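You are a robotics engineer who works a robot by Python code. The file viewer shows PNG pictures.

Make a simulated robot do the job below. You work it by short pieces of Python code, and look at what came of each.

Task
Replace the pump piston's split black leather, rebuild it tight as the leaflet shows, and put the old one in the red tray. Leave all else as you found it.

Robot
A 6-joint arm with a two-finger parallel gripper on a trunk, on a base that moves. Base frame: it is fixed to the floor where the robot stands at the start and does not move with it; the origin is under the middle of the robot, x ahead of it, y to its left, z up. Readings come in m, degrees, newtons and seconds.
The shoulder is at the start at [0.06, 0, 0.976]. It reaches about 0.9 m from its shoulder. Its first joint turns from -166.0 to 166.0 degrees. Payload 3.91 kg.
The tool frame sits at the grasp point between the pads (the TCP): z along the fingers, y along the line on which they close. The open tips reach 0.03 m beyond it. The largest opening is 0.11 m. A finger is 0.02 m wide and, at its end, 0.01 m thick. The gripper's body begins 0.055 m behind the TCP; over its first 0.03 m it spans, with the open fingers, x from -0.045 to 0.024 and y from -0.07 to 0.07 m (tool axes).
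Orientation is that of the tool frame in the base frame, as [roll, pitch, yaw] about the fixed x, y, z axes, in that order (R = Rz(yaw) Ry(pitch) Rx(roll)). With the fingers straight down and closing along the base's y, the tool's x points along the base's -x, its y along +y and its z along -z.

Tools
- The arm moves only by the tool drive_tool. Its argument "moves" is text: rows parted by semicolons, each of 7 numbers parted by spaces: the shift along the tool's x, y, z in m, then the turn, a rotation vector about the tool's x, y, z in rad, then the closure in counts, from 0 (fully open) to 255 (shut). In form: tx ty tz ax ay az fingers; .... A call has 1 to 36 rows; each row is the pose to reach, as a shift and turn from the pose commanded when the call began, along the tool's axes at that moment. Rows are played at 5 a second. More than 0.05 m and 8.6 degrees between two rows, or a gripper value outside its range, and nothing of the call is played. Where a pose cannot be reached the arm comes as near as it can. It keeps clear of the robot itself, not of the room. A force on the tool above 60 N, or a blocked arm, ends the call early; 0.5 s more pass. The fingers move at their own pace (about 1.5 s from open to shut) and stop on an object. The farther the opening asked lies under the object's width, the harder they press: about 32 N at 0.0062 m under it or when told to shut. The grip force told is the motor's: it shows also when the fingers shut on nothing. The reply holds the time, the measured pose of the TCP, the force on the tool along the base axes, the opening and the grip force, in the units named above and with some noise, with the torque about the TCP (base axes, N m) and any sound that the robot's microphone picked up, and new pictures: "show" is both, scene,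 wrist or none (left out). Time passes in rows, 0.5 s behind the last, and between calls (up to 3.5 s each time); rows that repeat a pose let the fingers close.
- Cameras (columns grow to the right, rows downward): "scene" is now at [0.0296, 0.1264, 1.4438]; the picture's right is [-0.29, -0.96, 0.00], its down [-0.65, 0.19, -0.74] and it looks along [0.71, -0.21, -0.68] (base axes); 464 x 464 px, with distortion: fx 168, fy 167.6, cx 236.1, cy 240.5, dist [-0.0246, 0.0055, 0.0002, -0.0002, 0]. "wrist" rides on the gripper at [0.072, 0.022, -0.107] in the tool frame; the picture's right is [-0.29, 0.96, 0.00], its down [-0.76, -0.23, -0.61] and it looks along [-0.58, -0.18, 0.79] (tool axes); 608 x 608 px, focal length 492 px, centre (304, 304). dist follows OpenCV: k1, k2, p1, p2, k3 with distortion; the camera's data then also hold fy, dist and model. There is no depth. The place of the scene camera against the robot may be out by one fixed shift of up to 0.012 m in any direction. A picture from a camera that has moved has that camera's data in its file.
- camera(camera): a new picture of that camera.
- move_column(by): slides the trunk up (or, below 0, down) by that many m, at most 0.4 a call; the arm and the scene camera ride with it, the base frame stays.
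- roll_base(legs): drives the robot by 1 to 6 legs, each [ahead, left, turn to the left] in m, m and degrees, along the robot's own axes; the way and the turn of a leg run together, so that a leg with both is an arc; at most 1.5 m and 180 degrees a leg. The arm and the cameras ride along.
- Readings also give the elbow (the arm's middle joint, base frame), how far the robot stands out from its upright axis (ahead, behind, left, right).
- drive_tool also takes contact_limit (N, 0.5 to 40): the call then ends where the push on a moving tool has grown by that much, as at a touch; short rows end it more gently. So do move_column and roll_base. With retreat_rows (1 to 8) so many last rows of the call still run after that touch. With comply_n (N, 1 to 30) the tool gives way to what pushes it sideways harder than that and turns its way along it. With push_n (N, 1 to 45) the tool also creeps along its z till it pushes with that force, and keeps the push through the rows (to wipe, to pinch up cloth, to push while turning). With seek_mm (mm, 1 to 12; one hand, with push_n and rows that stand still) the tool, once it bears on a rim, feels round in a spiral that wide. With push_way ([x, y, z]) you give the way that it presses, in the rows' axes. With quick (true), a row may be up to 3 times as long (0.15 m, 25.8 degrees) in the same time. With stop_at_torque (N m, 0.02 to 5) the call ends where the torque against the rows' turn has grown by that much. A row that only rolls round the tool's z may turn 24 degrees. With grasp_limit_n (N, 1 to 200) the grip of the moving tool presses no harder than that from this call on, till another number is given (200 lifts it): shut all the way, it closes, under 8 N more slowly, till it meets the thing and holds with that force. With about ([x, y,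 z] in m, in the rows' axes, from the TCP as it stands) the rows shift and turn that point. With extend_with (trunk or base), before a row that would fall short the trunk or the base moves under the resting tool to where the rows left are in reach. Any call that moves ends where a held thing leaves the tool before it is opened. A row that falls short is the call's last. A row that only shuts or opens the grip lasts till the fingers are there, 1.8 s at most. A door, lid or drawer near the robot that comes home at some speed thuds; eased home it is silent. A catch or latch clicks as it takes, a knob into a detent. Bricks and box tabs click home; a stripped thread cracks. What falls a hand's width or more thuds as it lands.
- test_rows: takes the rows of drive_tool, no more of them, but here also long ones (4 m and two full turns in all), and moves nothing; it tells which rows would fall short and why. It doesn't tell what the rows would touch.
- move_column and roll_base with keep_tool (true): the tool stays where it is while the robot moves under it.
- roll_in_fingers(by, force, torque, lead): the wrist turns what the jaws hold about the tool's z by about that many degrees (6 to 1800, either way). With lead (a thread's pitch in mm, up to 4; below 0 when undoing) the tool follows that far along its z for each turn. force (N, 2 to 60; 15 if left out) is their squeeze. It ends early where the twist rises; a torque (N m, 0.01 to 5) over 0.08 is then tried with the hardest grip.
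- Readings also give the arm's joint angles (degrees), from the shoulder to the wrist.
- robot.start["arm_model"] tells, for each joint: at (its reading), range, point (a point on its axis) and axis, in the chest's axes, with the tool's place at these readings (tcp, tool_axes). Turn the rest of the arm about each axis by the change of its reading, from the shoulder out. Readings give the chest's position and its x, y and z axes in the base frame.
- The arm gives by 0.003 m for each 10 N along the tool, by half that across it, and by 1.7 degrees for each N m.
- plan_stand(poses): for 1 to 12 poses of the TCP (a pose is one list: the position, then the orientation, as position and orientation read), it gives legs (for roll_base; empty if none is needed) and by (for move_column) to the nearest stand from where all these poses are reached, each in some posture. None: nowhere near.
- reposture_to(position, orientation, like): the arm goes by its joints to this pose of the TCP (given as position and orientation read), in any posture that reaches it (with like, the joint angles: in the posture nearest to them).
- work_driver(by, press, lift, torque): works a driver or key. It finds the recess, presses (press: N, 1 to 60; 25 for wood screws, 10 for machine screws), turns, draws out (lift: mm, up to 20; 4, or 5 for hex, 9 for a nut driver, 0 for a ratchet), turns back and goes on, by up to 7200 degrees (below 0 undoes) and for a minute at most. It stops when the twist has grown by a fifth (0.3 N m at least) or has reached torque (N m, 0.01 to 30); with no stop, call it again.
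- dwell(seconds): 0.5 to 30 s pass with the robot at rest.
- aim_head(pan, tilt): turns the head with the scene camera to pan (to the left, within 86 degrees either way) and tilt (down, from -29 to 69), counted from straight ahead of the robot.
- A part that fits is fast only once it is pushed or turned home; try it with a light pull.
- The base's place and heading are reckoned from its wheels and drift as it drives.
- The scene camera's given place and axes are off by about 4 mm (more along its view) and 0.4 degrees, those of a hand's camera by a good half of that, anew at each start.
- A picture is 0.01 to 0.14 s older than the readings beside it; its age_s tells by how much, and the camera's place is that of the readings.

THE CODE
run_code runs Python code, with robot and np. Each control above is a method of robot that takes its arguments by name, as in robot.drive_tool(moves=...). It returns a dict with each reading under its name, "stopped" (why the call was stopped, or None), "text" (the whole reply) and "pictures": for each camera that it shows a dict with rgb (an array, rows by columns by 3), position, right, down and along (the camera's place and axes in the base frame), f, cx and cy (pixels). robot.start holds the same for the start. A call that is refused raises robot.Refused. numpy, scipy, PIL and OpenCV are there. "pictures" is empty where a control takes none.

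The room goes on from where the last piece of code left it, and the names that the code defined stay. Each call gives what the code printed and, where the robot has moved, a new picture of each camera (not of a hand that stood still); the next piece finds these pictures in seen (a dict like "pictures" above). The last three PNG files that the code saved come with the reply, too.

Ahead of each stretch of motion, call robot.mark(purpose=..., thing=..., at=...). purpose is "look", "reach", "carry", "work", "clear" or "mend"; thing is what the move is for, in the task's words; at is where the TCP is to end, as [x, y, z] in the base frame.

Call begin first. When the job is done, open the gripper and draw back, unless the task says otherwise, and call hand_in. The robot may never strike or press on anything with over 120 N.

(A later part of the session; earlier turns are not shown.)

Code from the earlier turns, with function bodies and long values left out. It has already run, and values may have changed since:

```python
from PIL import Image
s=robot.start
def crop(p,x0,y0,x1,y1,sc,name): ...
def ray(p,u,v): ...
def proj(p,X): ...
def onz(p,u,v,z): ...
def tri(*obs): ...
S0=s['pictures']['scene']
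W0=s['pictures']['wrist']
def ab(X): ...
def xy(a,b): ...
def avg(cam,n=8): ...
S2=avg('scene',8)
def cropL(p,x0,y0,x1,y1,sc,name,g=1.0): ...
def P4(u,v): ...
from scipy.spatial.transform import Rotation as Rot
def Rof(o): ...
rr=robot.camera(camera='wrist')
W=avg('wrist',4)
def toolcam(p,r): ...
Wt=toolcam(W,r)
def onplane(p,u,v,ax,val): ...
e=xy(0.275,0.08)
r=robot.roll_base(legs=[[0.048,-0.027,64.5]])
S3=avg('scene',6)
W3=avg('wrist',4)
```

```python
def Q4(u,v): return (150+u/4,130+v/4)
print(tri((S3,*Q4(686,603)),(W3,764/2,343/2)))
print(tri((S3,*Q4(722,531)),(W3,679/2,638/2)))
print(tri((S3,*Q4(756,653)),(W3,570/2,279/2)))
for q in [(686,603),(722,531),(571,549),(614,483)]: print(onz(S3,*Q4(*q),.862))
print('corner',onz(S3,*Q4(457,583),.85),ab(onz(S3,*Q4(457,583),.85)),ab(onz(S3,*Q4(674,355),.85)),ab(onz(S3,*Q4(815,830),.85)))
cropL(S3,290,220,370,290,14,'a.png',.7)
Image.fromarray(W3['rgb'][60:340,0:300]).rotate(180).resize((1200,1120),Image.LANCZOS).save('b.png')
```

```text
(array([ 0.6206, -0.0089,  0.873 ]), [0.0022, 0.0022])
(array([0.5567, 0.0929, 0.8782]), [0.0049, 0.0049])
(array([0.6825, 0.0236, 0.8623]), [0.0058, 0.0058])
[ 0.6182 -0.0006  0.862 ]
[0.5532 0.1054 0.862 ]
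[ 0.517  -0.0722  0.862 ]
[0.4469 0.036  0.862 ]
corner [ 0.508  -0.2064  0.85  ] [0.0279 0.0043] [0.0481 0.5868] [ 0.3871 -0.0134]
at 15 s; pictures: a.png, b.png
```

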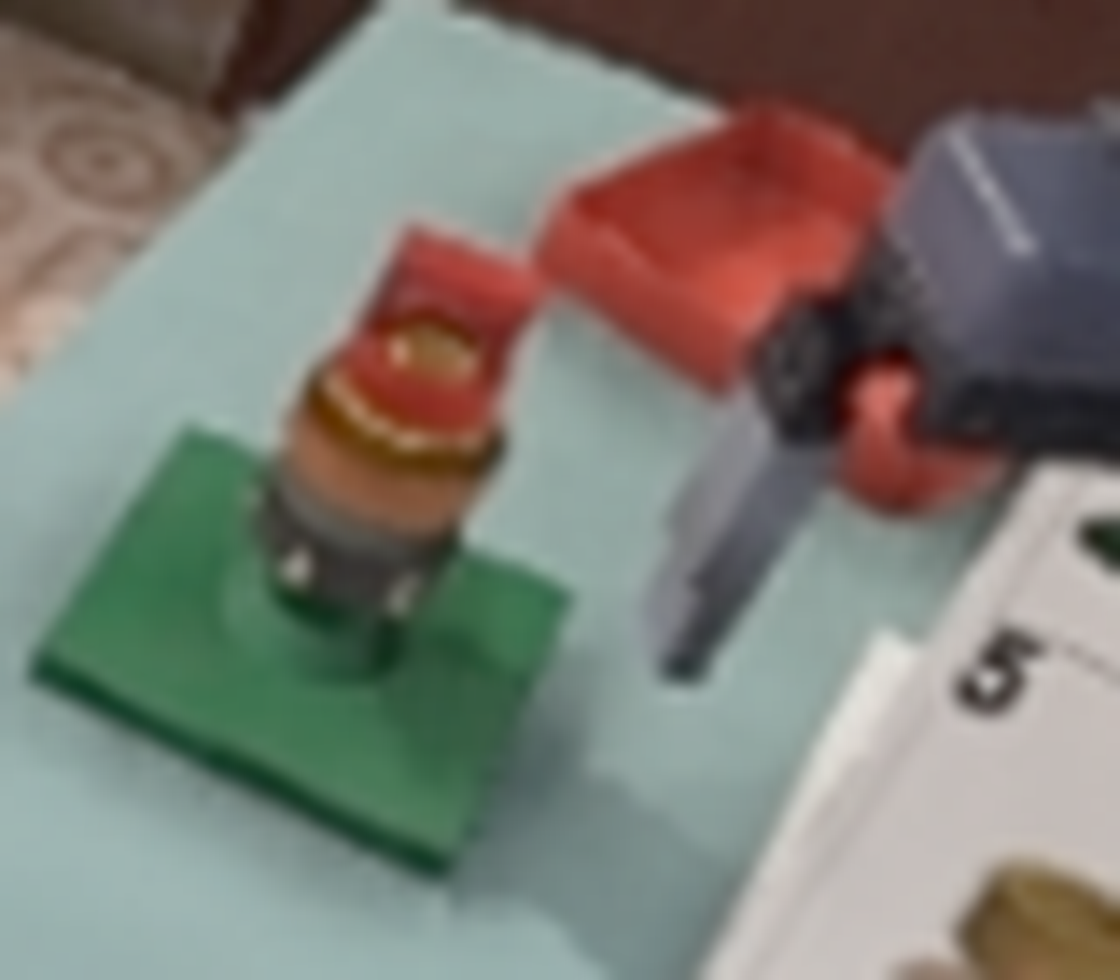

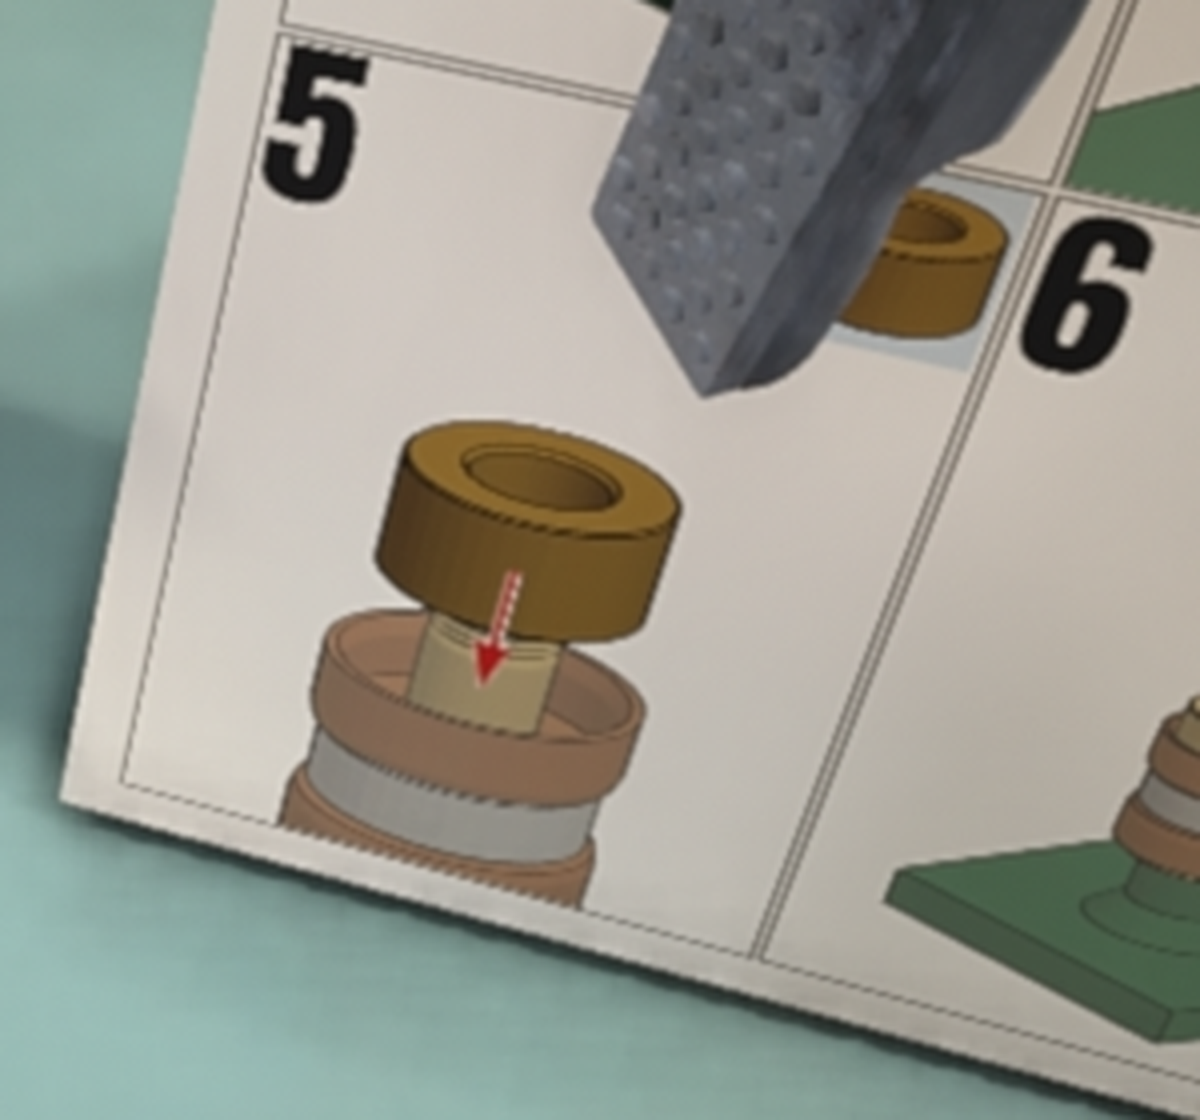

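```python
e1=onz(S3,290+408/14,220+238/14,1.015);e2=onz(S3,290+538/14,220+282/14,1.015);print(e1,e2,np.degrees(np.arctan2(*(e2-e1)[1::-1])))
e1=onz(S2,145+175/14,245+205/14,1.015);e2=onz(S2,145+335/14,245+155/14,1.015);print(e1,e2,np.degrees(np.arctan2(*(e2-e1)[1::-1])))
def Rh(h,tilt=0):
    # tool pointing down, facing heading h (camera behind), tilt = fingers leaning forward
    return (Rot.from_euler('z',h,degrees=True)*Rot.from_euler('y',-tilt,degrees=True)).as_matrix()@np.diag([-1.,1,-1])
def cnt(w): return float(np.clip(255*(1-w/0.11),0,255))
class C: pass
C.p=np.array(r['position']);C.R=Rof(r['orientation']);C.w=0.11
LOG=[]
def heading(R): return np.degrees(np.arctan2(R[1,1],R[0,1]))-90
def rep(r):
    R=Rof(r['orientation'])
    print('t',r['time_s'],'pos',r['position'],'hd %.1f'%(heading(R)%360),'z',R[:,2].round(3),'F',r['ft_force'],'T',r['wrist_torque'],'w',r['width'],'gf',r['gripper_force'],'stop',r['stopped'])
    print('  j',r['joint angles'],'chest',r['chest position'])
    known=('time_s','position','orientation','ft_force','wrist_torque','width','gripper_force','joint angles','elbow','trunk travel','robot x','stands out','chest','head pan')
    for l in r['text'].split('\n'):
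        if not l.startswith(known): print('  >>',l)
def rows_of(poses):
    out=[]
    for p,R,w in poses:
        d=C.R.T@(np.array(p)-C.p);rv=Rot.from_matrix(C.R.T@R).as_rotvec()
        out.append(' '.join('%.5f'%x for x in[*d,*rv])+' %d'%round(cnt(w)))
    return '; '.join(out)
def play(poses,**kw):
    global r
    r=robot.drive_tool(moves=rows_of(poses),**kw);LOG.append(r);rep(r)
    C.p,C.R,C.w=np.array(poses[-1][0],float),poses[-1][1],poses[-1][2]
    if r['stopped'] or any(k in kw for k in('push_n','comply_n')):
        C.p=np.array(r['position']);C.R=Rof(r['orientation'])
    return r
def plan(wps,v=0.17,rad=0.03,acc=0.45,wrate=35,vend=None):
    # wps: list of (p,R,w[,v]); rounded corners, smooth speed
    P=[C.p]+[np.array(w[0],float) for w in wps];Rs=[C.R];Ws=[C.w];Vs=[]
    for w in wps:
        Rs.append(Rs[-1] if w[1] is None else w[1]);Ws.append(Ws[-1] if w[2] is None else w[2]);Vs.append(w[3] if len(w)>3 else v)
    n=len(wps);L=[]
    for i in range(n):
        ang=np.degrees(Rot.from_matrix(Rs[i].T@Rs[i+1]).magnitude())
        L.append(max(np.linalg.norm(P[i+1]-P[i]),ang/wrate*Vs[i],1e-4))
    S=np.r_[0,np.cumsum(L)]
    def lin(s):
        i=int(np.clip(np.searchsorted(S,s,side='right')-1,0,n-1));f=(s-S[i])/L[i]
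        return P[i]+f*(P[i+1]-P[i]),Rs[i]@Rot.from_rotvec(f*Rot.from_matrix(Rs[i].T@Rs[i+1]).as_rotvec()).as_matrix(),Ws[i]+f*(Ws[i+1]-Ws[i]),Vs[i]
    def at(s):
        p,R,w,_=lin(s)
        for i in range(1,n):
            q=min(rad,L[i-1]/2,L[i]/2)
            if abs(s-S[i])<q:
                t=(s-S[i]+q)/(2*q);p=(1-t)**2*lin(S[i]-q)[0]+2*t*(1-t)*P[i]+t*t*lin(S[i]+q)[0]
        return p,R,w
    ss=np.linspace(0,S[-1],600);ds=ss[1];vv=np.array([lin(x)[3] for x in ss]);vv[0]=vv[-1]=0
    for i in range(1,600):vv[i]=min(vv[i],np.sqrt(vv[i-1]**2+2*acc*ds))
    for i in range(598,-1,-1):vv[i]=min(vv[i],np.sqrt(vv[i+1]**2+2*acc*ds))
    T=np.r_[0,np.cumsum(2*ds/(vv[1:]+vv[:-1]))];N=max(1,int(np.ceil(T[-1]/0.2)))
    return [at(np.interp(T[-1]*(k+1)/N,T,ss)) for k in range(N)]
def go(wps,hold=0,v=0.17,rad=0.03,**kw):
    ps=plan(wps,v=v,rad=rad);ps+= [ps[-1]]*hold
    assert len(ps)<=36,len(ps)
    return play(ps,**kw)
def test(p,R): print(robot.test_rows(moves=rows_of([(p,R,C.w)]))['text'])
test([0.535,0.016,1.10],Rh(125));test([1.085,0.335,0.93],Rh(80));test([0.485,0.27,0.90],Rh(128,15));test([0.485,0.27,0.98],Rh(128,15))
robot.mark(purpose="reach",thing="pump piston's red nut",at=[0.535,0.016,1.0])
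go([([0.535,0.016,1.085],Rh(125),0.08)])
W4=avg('wrist',6);S4=avg('scene',6);r4=r
cropL(W4,100,0,500,400,3,'a.png',.8)
```

```text
[0.5166 0.0096 1.015 ] [0.544  0.0311 1.015 ] 38.09811776792068
[ 0.5054 -0.0055  1.015 ] [0.5372 0.0155 1.015 ] 33.3452925872854
every row is in reach
every row is in reach
every row is in reach
would fall short: row 1 (row 1: joint 3 at its end (1 is at the shoulder); short by 0.011 m and 1.0 degrees; the last pose is in reach with the trunk moved by 0.05 m; with extend_with the robot looks for a place from which the rows are in reach)
t 17.8 pos [0.5353, 0.0155, 1.0859] hd 124.9 z [ 0.     0.002 -1.   ] F [0.4, 0.0, 1.0] T [-0.01, 0.0, 0.01] w 0.0786 gf 0.1 stop None
  j [9.0, 33.4, 0.0, 52.3, -0.1, 94.2, 16.5] chest [0.9864, -0.3362, 0.9759]
  >> joints allow a turn about the tool's z of: [150.0, -180.0]
at 18 s; pictures: scene, wrist, a.png
```

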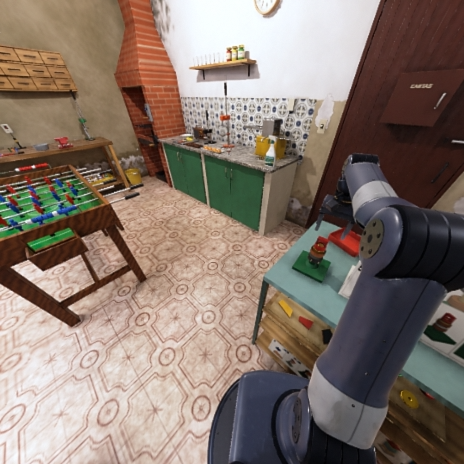

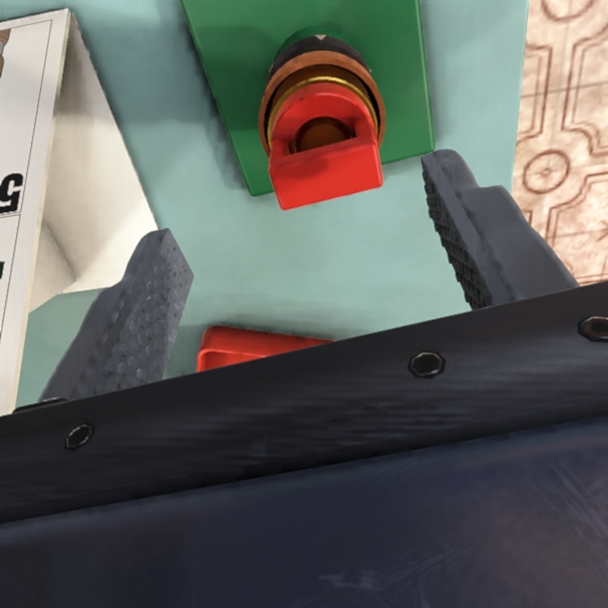

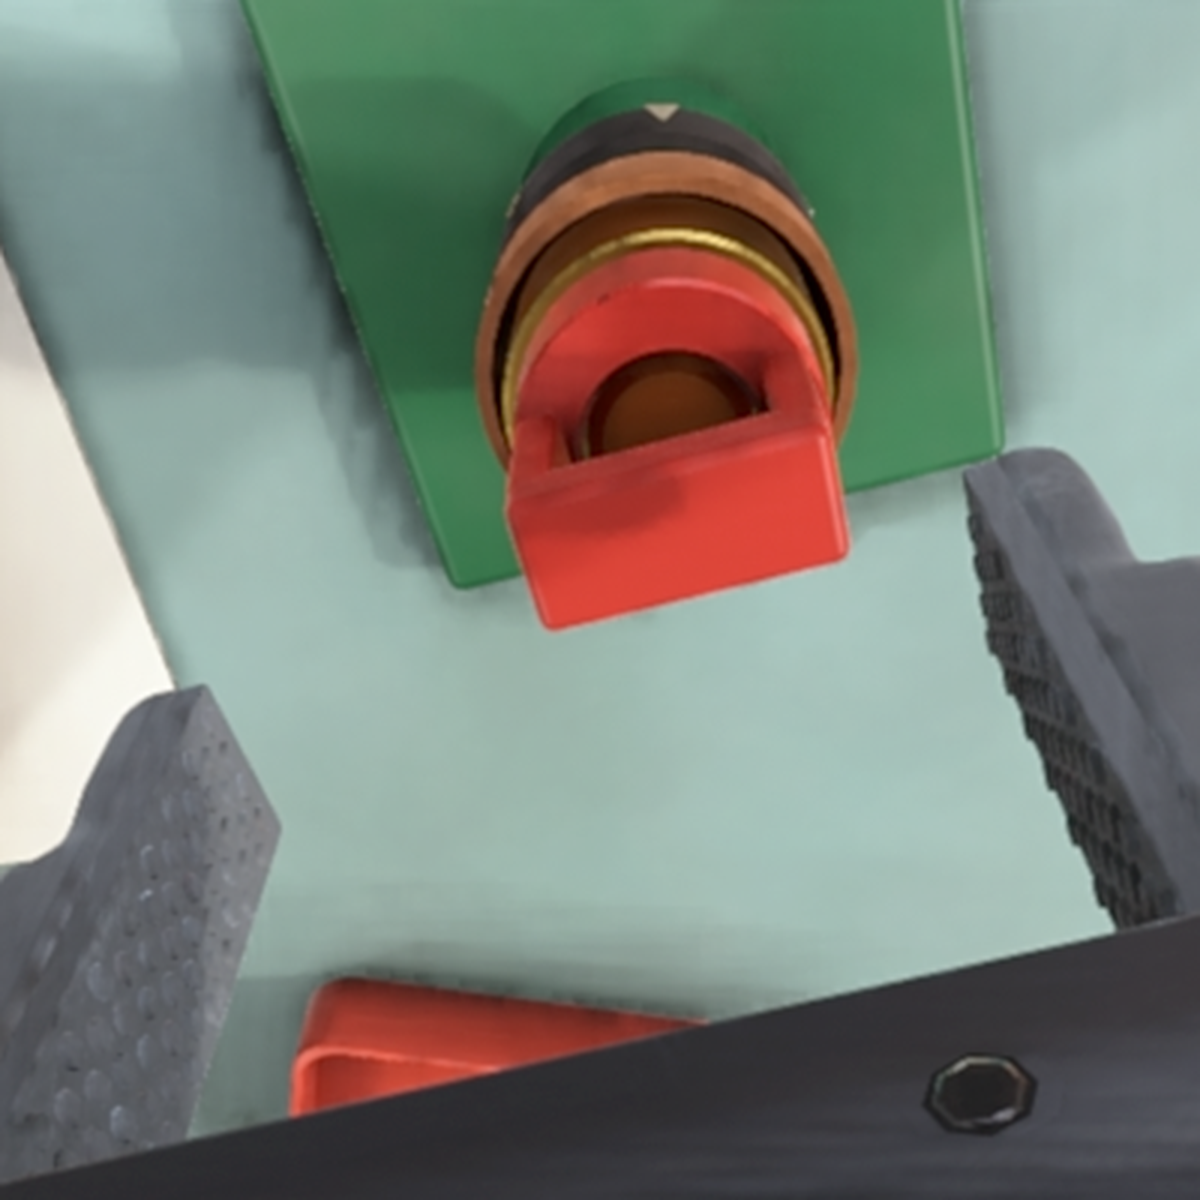

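```python
def grid(p,x0,y0,x1,y1,sc,name,g=0.8,step=10,pts=None,curves=None):
    from PIL import ImageDraw
    a=(255*(p['rgb']/255.)**g).astype(np.uint8)
    im=Image.fromarray(a).crop((x0,y0,x1,y1)).resize(((x1-x0)*sc,(y1-y0)*sc),Image.BICUBIC);d=ImageDraw.Draw(im)
    for x in range((x0//step+1)*step,x1,step):
        d.line([((x-x0)*sc,0),((x-x0)*sc,8)],fill='yellow');d.text(((x-x0)*sc+2,8),str(x),fill='yellow')
        for y in range((y0//step+1)*step,y1,step): d.ellipse([(x-x0)*sc-1,(y-y0)*sc-1,(x-x0)*sc+1,(y-y0)*sc+1],fill='cyan')
    for y in range((y0//step+1)*step,y1,step):
        d.line([(0,(y-y0)*sc),(8,(y-y0)*sc)],fill='yellow');d.text((10,(y-y0)*sc-5),str(y),fill='yellow')
    for c in curves or []:
        q=[tuple((proj(p,X)-[x0,y0])*sc) for X in c]
        for u,v in q:d.ellipse([u-1,v-1,u+1,v+1],fill='white')
    im.save(name)
def circ(x,y,z,R,n=72): t=np.linspace(0,2*np.pi,n);return np.c_[x+R*np.cos(t),y+R*np.sin(t),z+0*t]
print(tri((W3,679/2,638/2),(W4,100+455/3,588/3)),tri((W3,285,139.5),(W4,68,8)))
grid(W3,390,225,520,335,9,'a.png',.6)
grid(W4,245,15,400,220,6,'b.png',.7)
grid(W4,120,130,480,300,4,'c.png',.7)
```

```text
(array([0.5459, 0.0993, 0.87  ]), [0.0001, 0.0001]) (array([0.6764, 0.0225, 0.8611]), [0.0005, 0.0005])
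at 18 s; pictures: a.png, b.png, c.png
```

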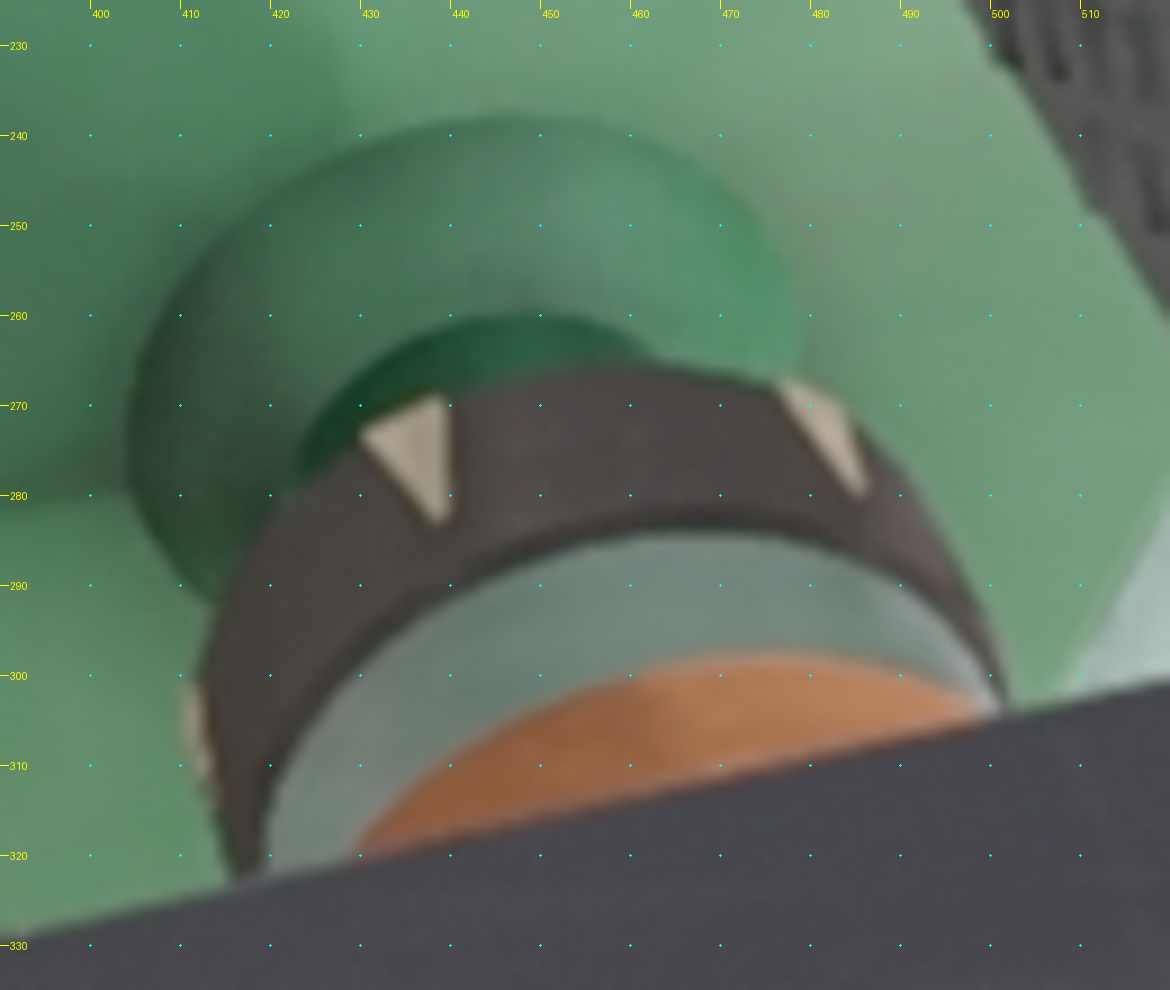

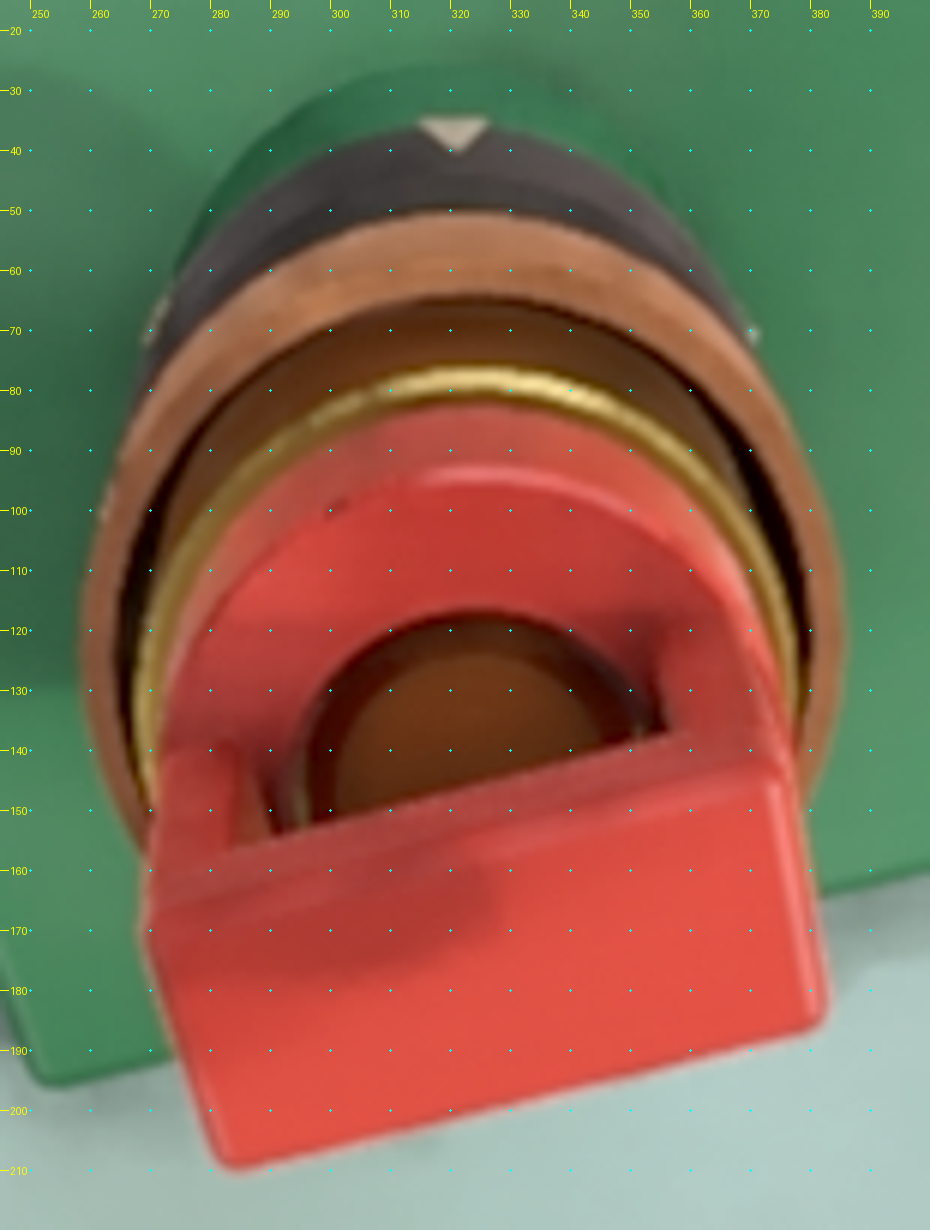

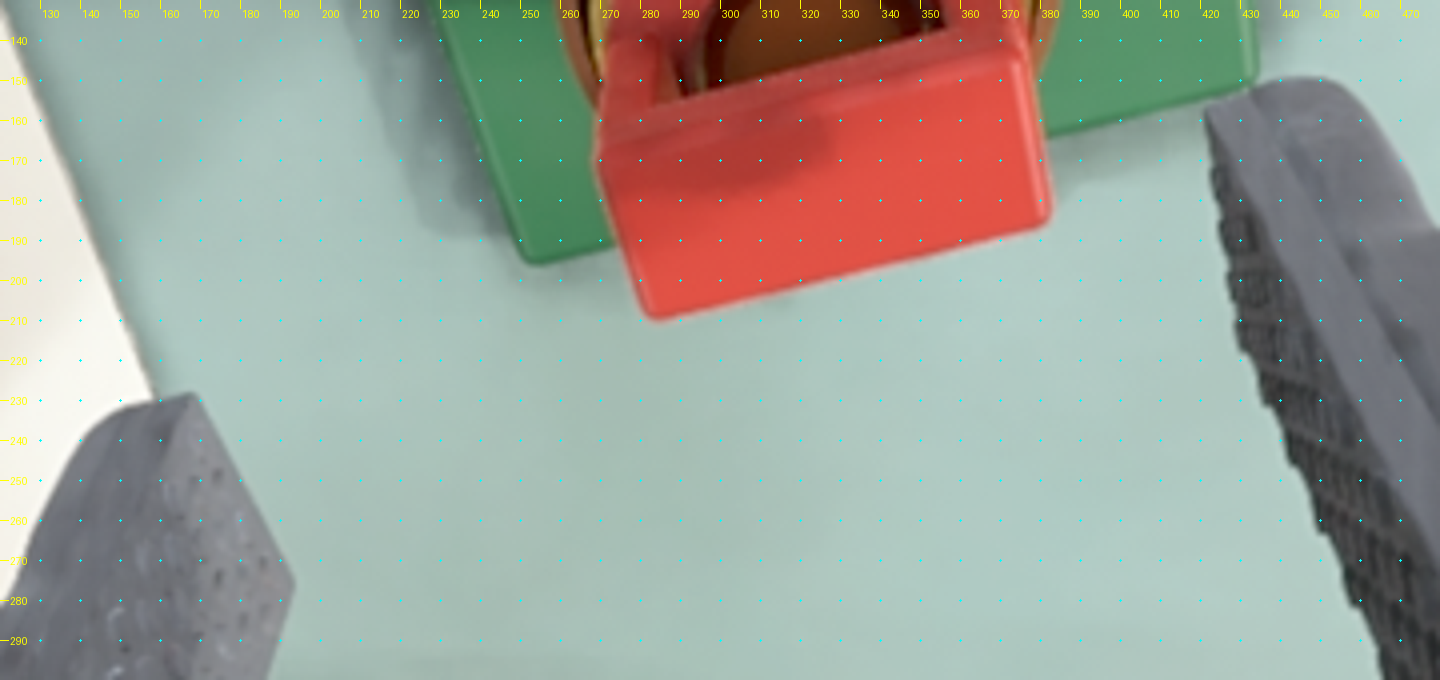

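```python
from scipy.optimize import least_squares
def px(l,x0,y0,sc): return [(x0+u/sc,y0+v/sc) for u,v in l]
def cres(p,pts,x,y,z,R): return [np.hypot(*(onz(p,u,v,z)[:2]-[x,y]))-R for u,v in pts]
O={'cone':[(W3,px([(128,440),(150,340),(200,265),(280,190),(380,135),(500,112),(620,130),(720,185),(785,270),(803,335),(150,520),(200,590)],390,225,9)),(W4,px([(178,265),(215,185),(270,125),(340,82),(440,63),(520,75),(590,110)],245,15,6))],
'blackbot':[(W3,px([(195,680),(225,590),(280,510),(340,455),(460,392),(600,360),(690,365),(770,378),(860,420),(910,470),(980,600)],390,225,9)),(W4,px([(170,290),(230,212),(300,165),(380,130),(520,128),(600,165),(680,228),(745,315)],245,15,6))],
'greybot':[(W3,px([(262,850),(280,760),(340,680),(420,610),(540,555),(690,530),(830,555),(930,615),(990,695)],390,225,9))],
'brownbot':[(W3,px([(350,850),(430,775),(520,720),(640,678),(770,650),(880,660),(970,700)],390,225,9)),(W4,px([(180,350),(270,268),(370,222),(470,210),(570,228),(660,272),(740,345)],245,15,6))],
'lipin':[(W4,px([(113,660),(125,580),(160,500),(230,405),(320,335),(400,303),(480,293),(570,310),(660,355),(740,440),(790,540),(810,640),(802,730),(130,770)],245,15,6))],
'lipout':[(W4,px([(80,640),(90,740),(140,850),(845,630),(835,730),(800,825),(90,560),(830,540)],245,15,6))],
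'brass':[(W4,px([(133,700),(145,620),(185,535),(260,445),(360,385),(480,366),(590,390),(680,450),(750,535),(790,630),(798,700),(145,790)],245,15,6))],
'redtop':[(W4,px([(163,740),(180,650),(230,575),(310,510),(400,475),(480,468),(570,485),(660,535),(730,605)],245,15,6))],
'redin':[(W4,px([(275,770),(300,700),(350,650),(420,615),(480,608),(550,620),(620,665),(660,725)],245,15,6))]}
def fitaxis(O,x0=(0.53,0.01),z0=0.93):
    ks=list(O)
    def f(q): return np.concatenate([cres(p,pts,q[0],q[1],q[2+2*i],q[3+2*i]) for i,k in enumerate(ks) for p,pts in O[k]])*1000
    so=least_squares(f,[*x0]+[z0,0.025]*len(ks),x_scale=0.01);q=so.x
    print('axis',q[:2],'rms mm',np.sqrt(np.mean(so.fun**2)))
    for i,k in enumerate(ks):print('  ',k,'z %.4f R %.4f'%(q[2+2*i],q[3+2*i]))
    return q
q=fitaxis(O)
bc=px([(141,925),(228,1174),(832,1022),(785,770)],245,15,6)
for z in(1.01,1.02,1.03):
    B=np.array([onz(W4,u,v,z) for u,v in bc]);print(z,B.mean(0),np.linalg.norm(B[1]-B[0]),np.linalg.norm(B[2]-B[1]),np.degrees(np.arctan2(*(B[1]-B[2])[1::-1])),np.degrees(np.arctan2(*(B[0]-B[3])[1::-1])))
Wn=dict(position=np.array([0.072,0.022,-0.107]),right=np.array([-0.2905,0.9569,0.0015]),down=np.array([-0.760,-0.2296,-0.608]),along=np.array([-0.5815,-0.1778,0.7939]),f=492.1,cx=304,cy=304)
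print({k:v for k,v in toolcam(W4,r4).items() if 'rgb' not in k})
for (u,v),y in zip(px([(193,391),(295,582),(1203,108)],120,130,4),(-.0395,-.0395,.0395)):print(onplane(Wn,u,v,1,y),onplane(Wn,u,v,2,0.03))
```

```text
axis [0.5268 0.011 ] rms mm 0.3236263295606467
   cone z 0.8735 R 0.0280
   blackbot z 0.9124 R 0.0296
   greybot z 0.9291 R 0.0265
   brownbot z 0.9484 R 0.0294
   lipin z 0.9637 R 0.0266
   lipout z 0.9635 R 0.0292
   brass z 0.9742 R 0.0244
   redtop z 0.9890 R 0.0218
   redin z 0.9928 R 0.0140
1.01 [0.5245 0.0149 1.01  ] 0.01838358488216671 0.041498192790537736 33.465215617205736 32.003937861251195
1.02 [0.5263 0.011  1.02  ] 0.017376265162595862 0.039224319212974104 33.46521561720567 32.00393786125122
1.03 [0.528  0.0071 1.03  ] 0.016368945443025085 0.03695044563541038 33.465215617205686 32.00393786125121
{'position': array([ 0.0713,  0.0235, -0.1068]), 'right': array([-0.2903,  0.9569,  0.0012]), 'down': array([-0.7602, -0.2298, -0.6077]), 'along': array([-0.5812, -0.1774,  0.7941]), 'f': 492.1, 'cx': 304.0, 'cy': 304.0, 'age_s': 0.03}
[ 0.0139 -0.0395  0.0274] [ 0.0128 -0.0407  0.03  ]
[-0.0047 -0.0395  0.0275] [-0.0061 -0.0406  0.03  ]
[0.0091 0.0395 0.038 ] [0.0126 0.0385 0.03  ]
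at 18 s; pictures: none, as the robot has not moved
```

```python
AX=np.array([0.5247,0.0130])
robot.mark(purpose="reach",thing="pump piston's red nut",at=[*map(float,AX),1.025])
go([([*AX,1.062],Rh(122.7),0.062),([*AX,1.025],None,0.056)],v=0.08,rad=0.012)
W5=avg('wrist',6);r5=r
grid(W5,200,60,450,320,5,'a.png',.7)
```

```text
t 19.2 pos [0.5254, 0.0119, 1.0255] hd 122.6 z [ 0.006 -0.    -1.   ] F [-0.3, -0.7, 0.3] T [0.02, 0.0, 0.02] w 0.0556 gf 0.0 stop None
  j [8.0, 35.6, 0.0, 59.3, -0.2, 85.3, 19.8] chest [0.9863, -0.3362, 0.9759]
  >> joints allow a turn about the tool's z of: [150.0, -190.0]
at 19 s; pictures: scene, wrist, a.png
```

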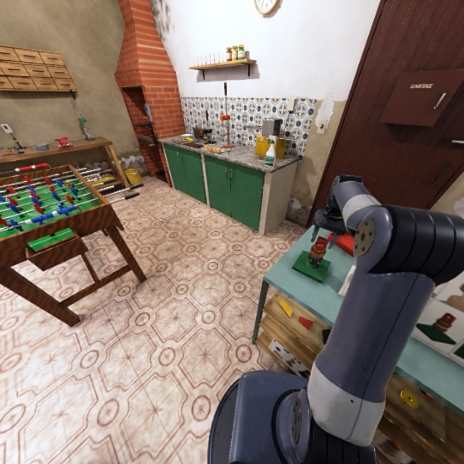

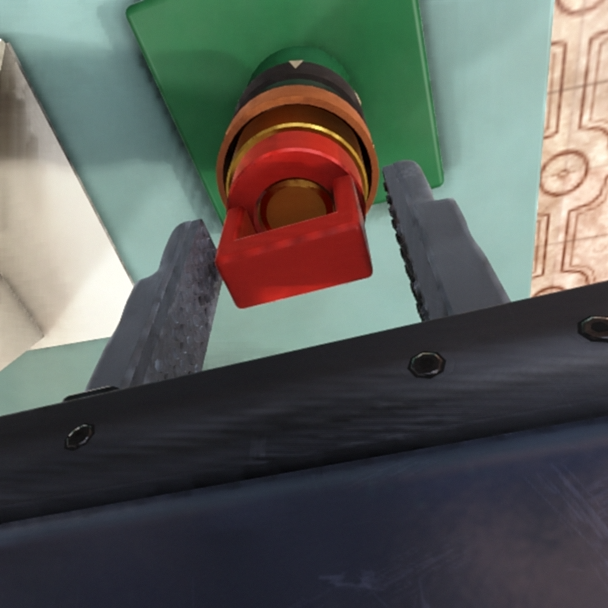

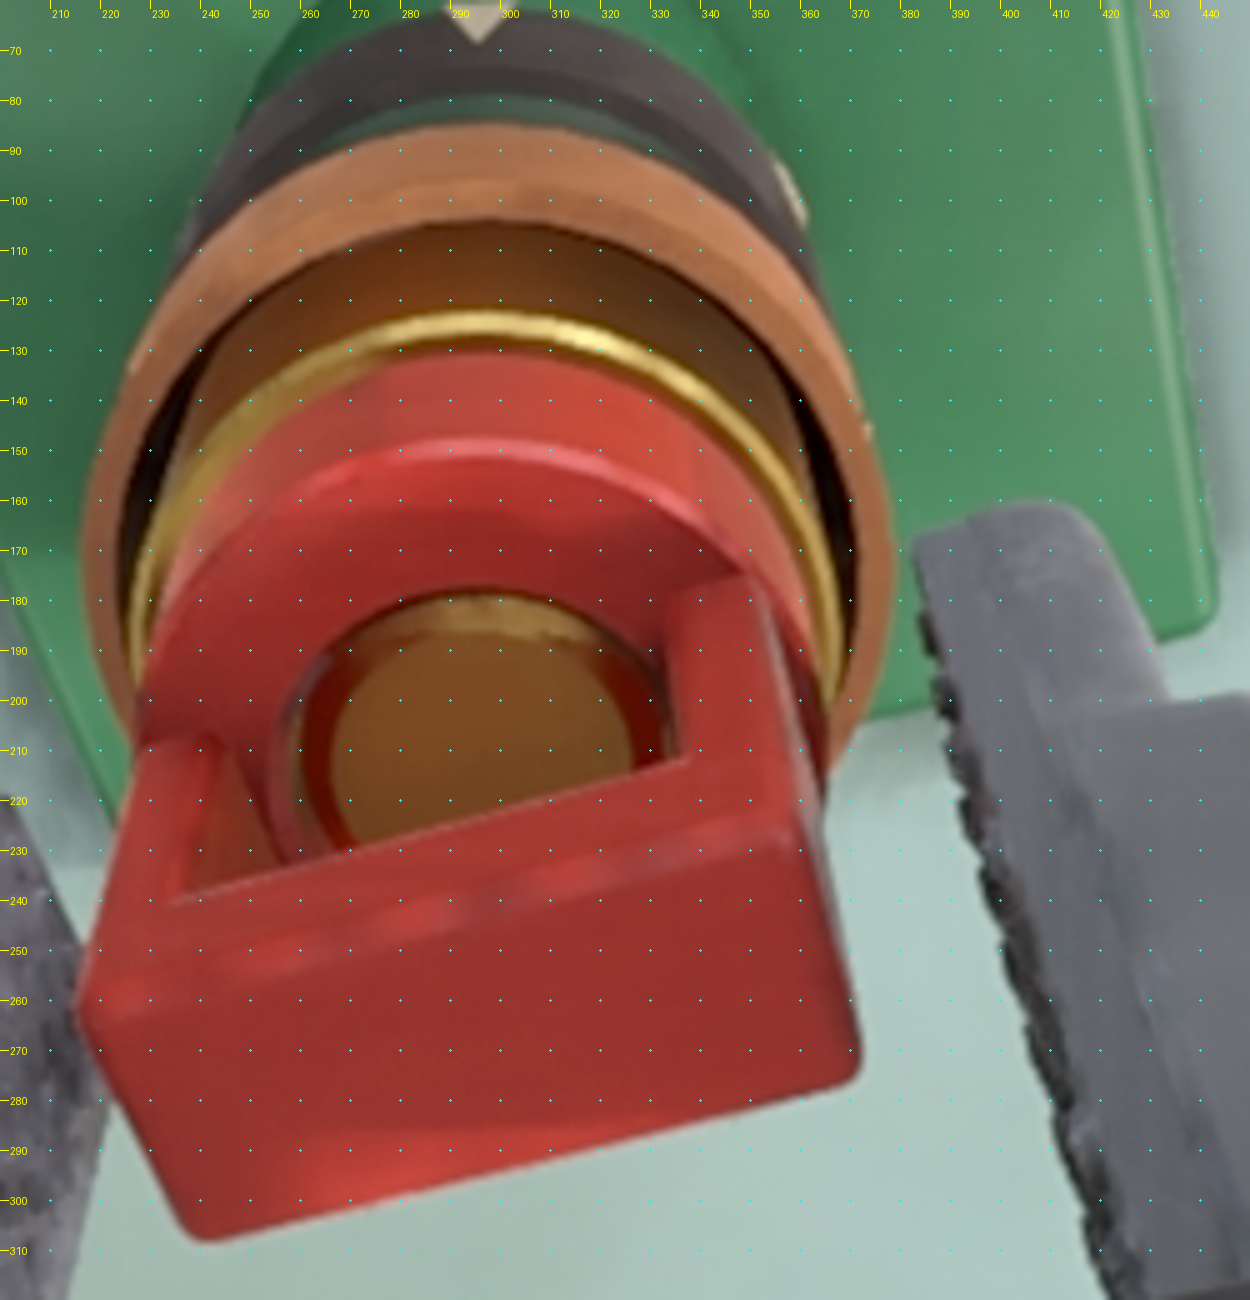

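```python
def p5(l): return px(l,200,60,5)
O['brownbot'].append((W5,p5([(130,365),(200,250),(300,170),(400,132),(490,122),(600,137),(700,180),(790,265),(840,350)])))
O['lipin'].append((W5,p5([(115,600),(122,500),(160,400),(240,305),(350,243),(490,218),(620,243),(730,305),(810,400),(855,520),(858,620)])))
O['lipout'].append((W5,p5([(80,540),(88,630),(125,730),(897,560),(885,660),(840,750),(95,455),(880,460)])))
O['brass'].append((W5,p5([(125,630),(145,540),(210,435),(320,350),(400,320),(480,310),(600,328),(720,395),(800,495),(840,600),(845,660)])))
O['redtop'].append((W5,p5([(137,720),(165,620),(240,520),(350,460),(480,440),(600,462),(700,520),(750,570)])))
O['redbot']=[(W5,p5([(170,560),(230,460),(330,385),(480,352),(600,370),(700,425),(770,505)]))]
O['redin'].append((W5,p5([(265,760),(290,690),(370,615),(480,588),(590,612),(660,680)])))
O['spintop']=[(W5,p5([(330,760),(355,690),(410,648),(480,632),(560,650),(615,700),(635,760),(345,830)])),(W4,px([(335,790),(355,715),(410,668),(470,653),(540,668),(595,720)],245,15,6))]
q=fitaxis(O)
b5=p5([(75,1010),(197,1247),(866,1078),(805,805)])
for a_,b_ in zip(bc,b5):print(tri((W4,*a_),(W5,*b_)))
print(tri((W3,382,167),(W5,127,8)),tri((W4,435,151),(W5,443.5,184)))
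print({k:v for k,v in toolcam(W5,r5).items() if 'rgb' not in k})
for z in(0.002,0.005,0.008):
    B=np.array([onz(Wn,u,v,z) for u,v in b5]);print(z,B.mean(0),np.linalg.norm(B[2]-B[1]),np.degrees(np.arctan2(*(B[2]-B[1])[1::-1])))
print(onz(Wn,382.5,167.5,.03),onz(Wn,202,219,.03))
```

```text
axis [0.5266 0.0112] rms mm 0.44639215160545886
   cone z 0.8733 R 0.0281
   blackbot z 0.9123 R 0.0297
   greybot z 0.9290 R 0.0265
   brownbot z 0.9491 R 0.0302
   lipin z 0.9610 R 0.0270
   lipout z 0.9599 R 0.0298
   brass z 0.9720 R 0.0247
   redtop z 0.9874 R 0.0220
   redin z 0.9899 R 0.0138
   redbot z 0.9732 R 0.0231
   spintop z 0.9871 R 0.0098
(array([0.5478, 0.0146, 1.0195]), [0.0001, 0.0001])
(array([0.5381, 0.0291, 1.0193]), [0.0003, 0.0003])
(array([0.5046, 0.008 , 1.0178]), [0.0, 0.0])
(array([ 0.5118, -0.0037,  1.0105]), [0.0001, 0.0001])
(array([ 0.6171, -0.0095,  0.8644]), [0.0002, 0.0002]) (array([0.4303, 0.035 , 0.8504]), [0.0001, 0.0001])
{'position': array([ 0.072 ,  0.0237, -0.1068]), 'right': array([-0.2908,  0.9568, -0.0004]), 'down': array([-0.759 , -0.2309, -0.6087]), 'along': array([-0.5825, -0.1767,  0.7934]), 'f': 492.1, 'cx': 304.0, 'cy': 304.0, 'age_s': 0.035}
0.002 [ 0.0041 -0.0011  0.002 ] 0.038430308731076585 89.4561695717786
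0.005 [ 0.0023 -0.0017  0.005 ] 0.039488023650280535 89.45616957177859
0.008 [ 0.0004 -0.0024  0.008 ] 0.04054573856948447 89.4561695717786
[0.0127 0.0275 0.03  ] [ 0.0125 -0.0293  0.03  ]
at 19 s; pictures: none, as the robot has not moved
```

```python
AX=np.array([0.5250,0.0139])
robot.mark(purpose="work",thing="pump piston's red nut (unscrew)",at=[*map(float,AX),1.026])
p=[*AX,1.0235]
play([(p,Rh(123),0.05),(p,Rh(123),0.028),(p,Rh(123),0.028)])
ps=[([*AX,1.0235+0.003*d/360],Rh(123+d),0.028) for d in (2,5,9,14,20,25)]
play(ps,stop_at_torque=2.5)
```

```text
t 20.3 pos [0.5226, 0.0129, 1.0247] hd 123.0 z [-0.003  0.002 -1.   ] F [-2.8, -0.8, 0.5] T [0.01, 0.04, -0.02] w 0.0429 gf 32.5 stop None
  j [8.2, 35.4, 0.0, 59.7, 0.0, 84.5, 19.0] chest [0.9871, -0.3348, 0.9756]
  >> mean force: [-2.93, -1.34, 0.9]
  >> joints allow a turn about the tool's z of: [150.0, -190.0]
t 22.0 pos [0.5241, 0.013, 1.025] hd 148.2 z [-0.016 -0.    -1.   ] F [-8.7, -1.6, 0.3] T [0.04, 0.25, -0.08] w 0.043 gf 32.4 stop None
  j [8.4, 35.2, 0.0, 59.9, 0.6, 84.1, -6.2] chest [0.9861, -0.3339, 0.9763]
  >> joints allow a turn about the tool's z of: [170.0, -160.0]
at 22 s; pictures: scene, wrist
```

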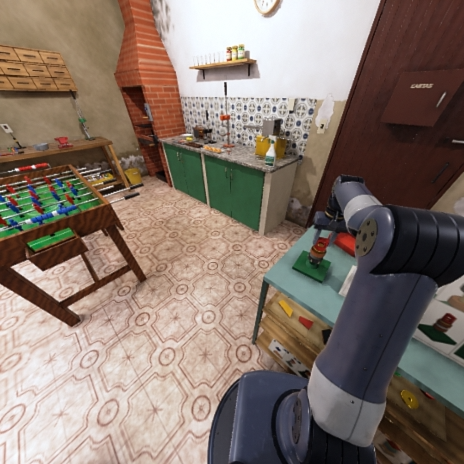

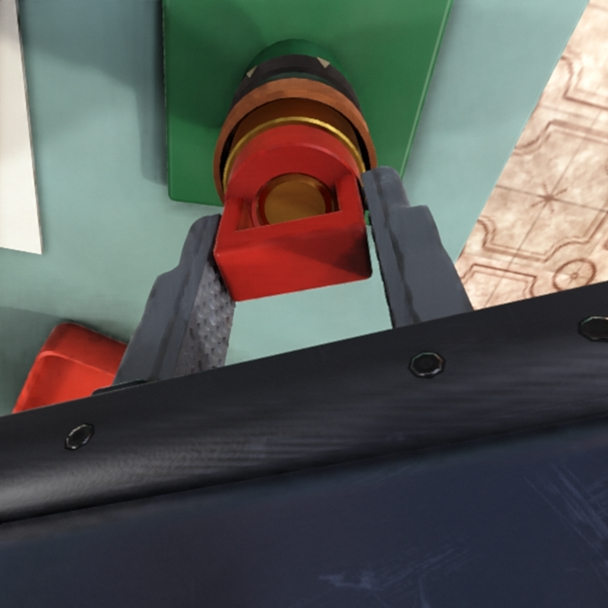

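```python
W6=avg('wrist',6);S6=avg('scene',6);r6=r
grid(W6,170,100,450,340,5,'a.png',.55)
cropL(S6,290,200,370,290,12,'b.png',.7)
```

```text
at 22 s; pictures: a.png, b.png
```

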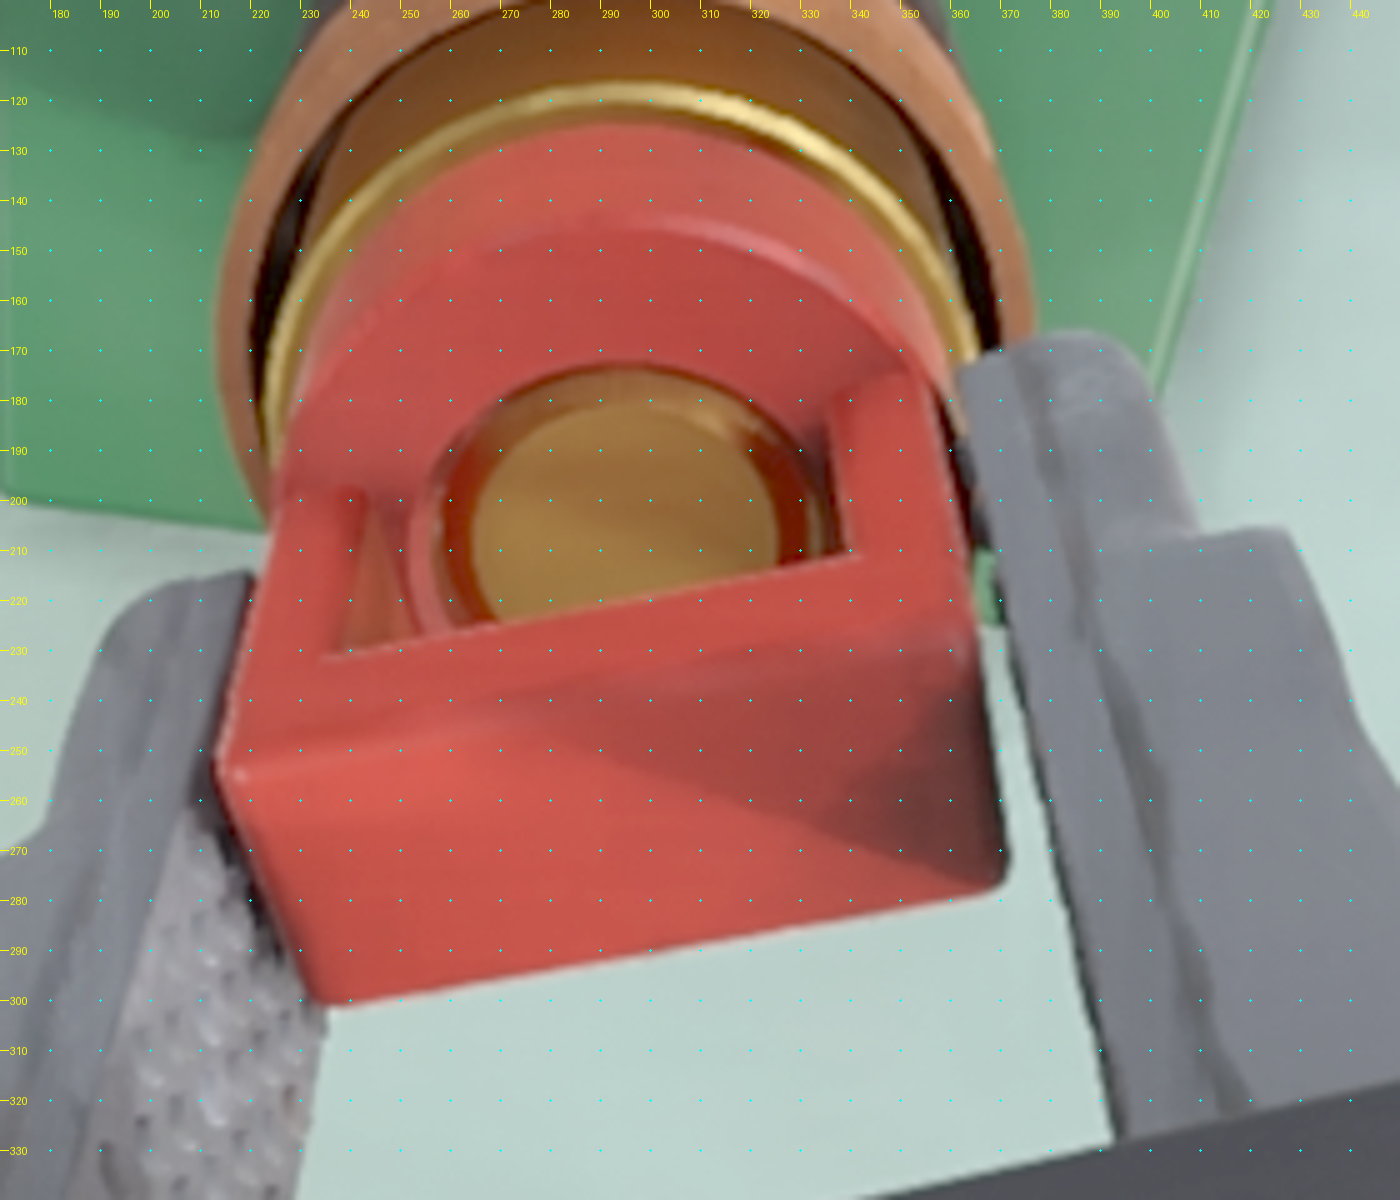

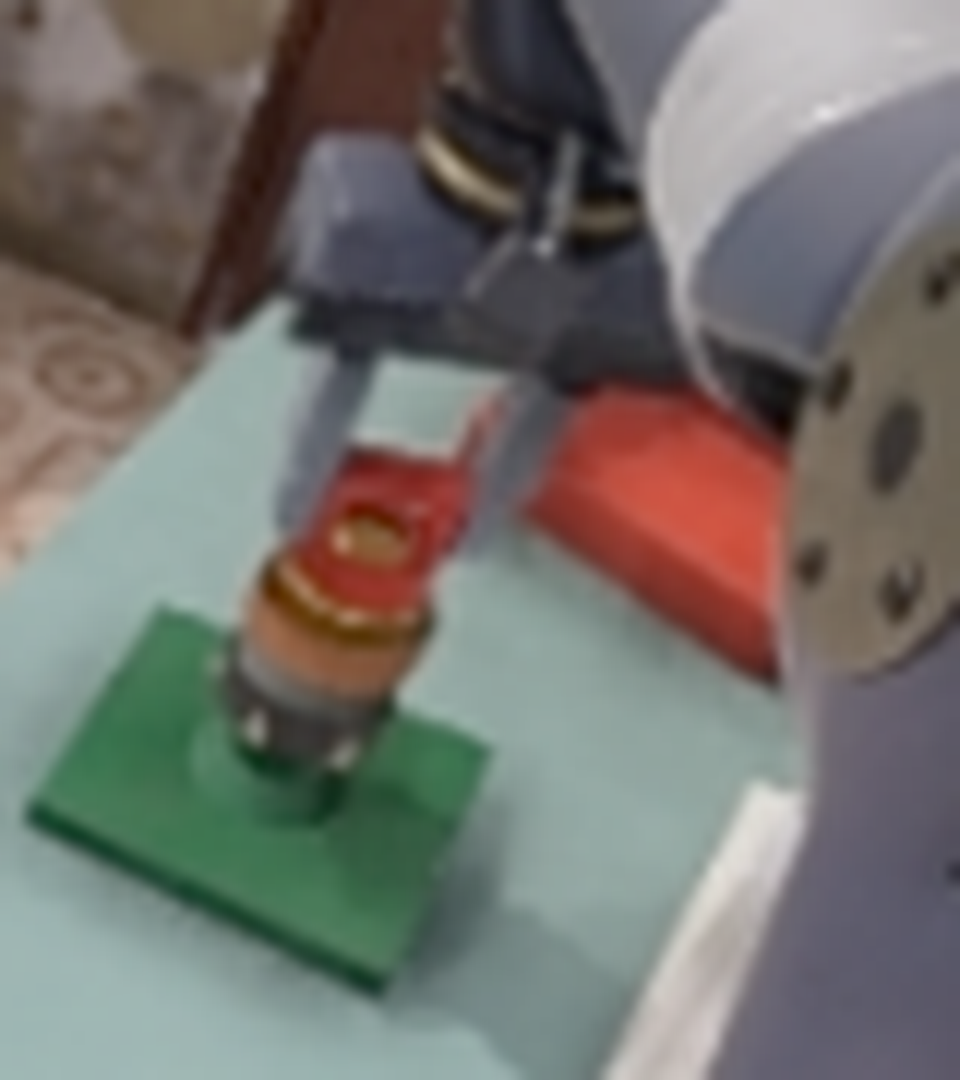

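```python
def ramp(total,mx=22,st=(6,13)):
    n=0
    while True:
        stp=list(st)+[mx]*n+list(st[::-1])
        if sum(stp)>=abs(total):break
        n+=1
    return np.cumsum(stp)/sum(stp)*total
AX=np.array([0.5237,0.0135])
ps=[([*AX,1.0237],Rh(150),0.028)]+[([*AX,1.0237+0.003*d/360],Rh(150+d),0.028) for d in ramp(153,18)]
try: play(ps,stop_at_torque=1.5)
except robot.Refused as e: print('refused',e)
W7=avg('wrist',6);r7=r
grid(W7,170,60,450,340,4,'a.png',.6)
```

```text
t 24.8 pos [0.526, 0.0114, 1.0262] hd 303.1 z [ 0.005 -0.007 -1.   ] F [3.8, -6.1, 0.4] T [-0.18, -0.15, -0.03] w 0.043 gf 32.0 stop None
  j [8.2, 35.7, 0.0, 59.2, 0.3, 85.6, -160.9] chest [0.9881, -0.3344, 0.975]
  >> joints allow a turn about the tool's z of: [330.0, -10.0]
at 25 s; pictures: scene, wrist, a.png
```

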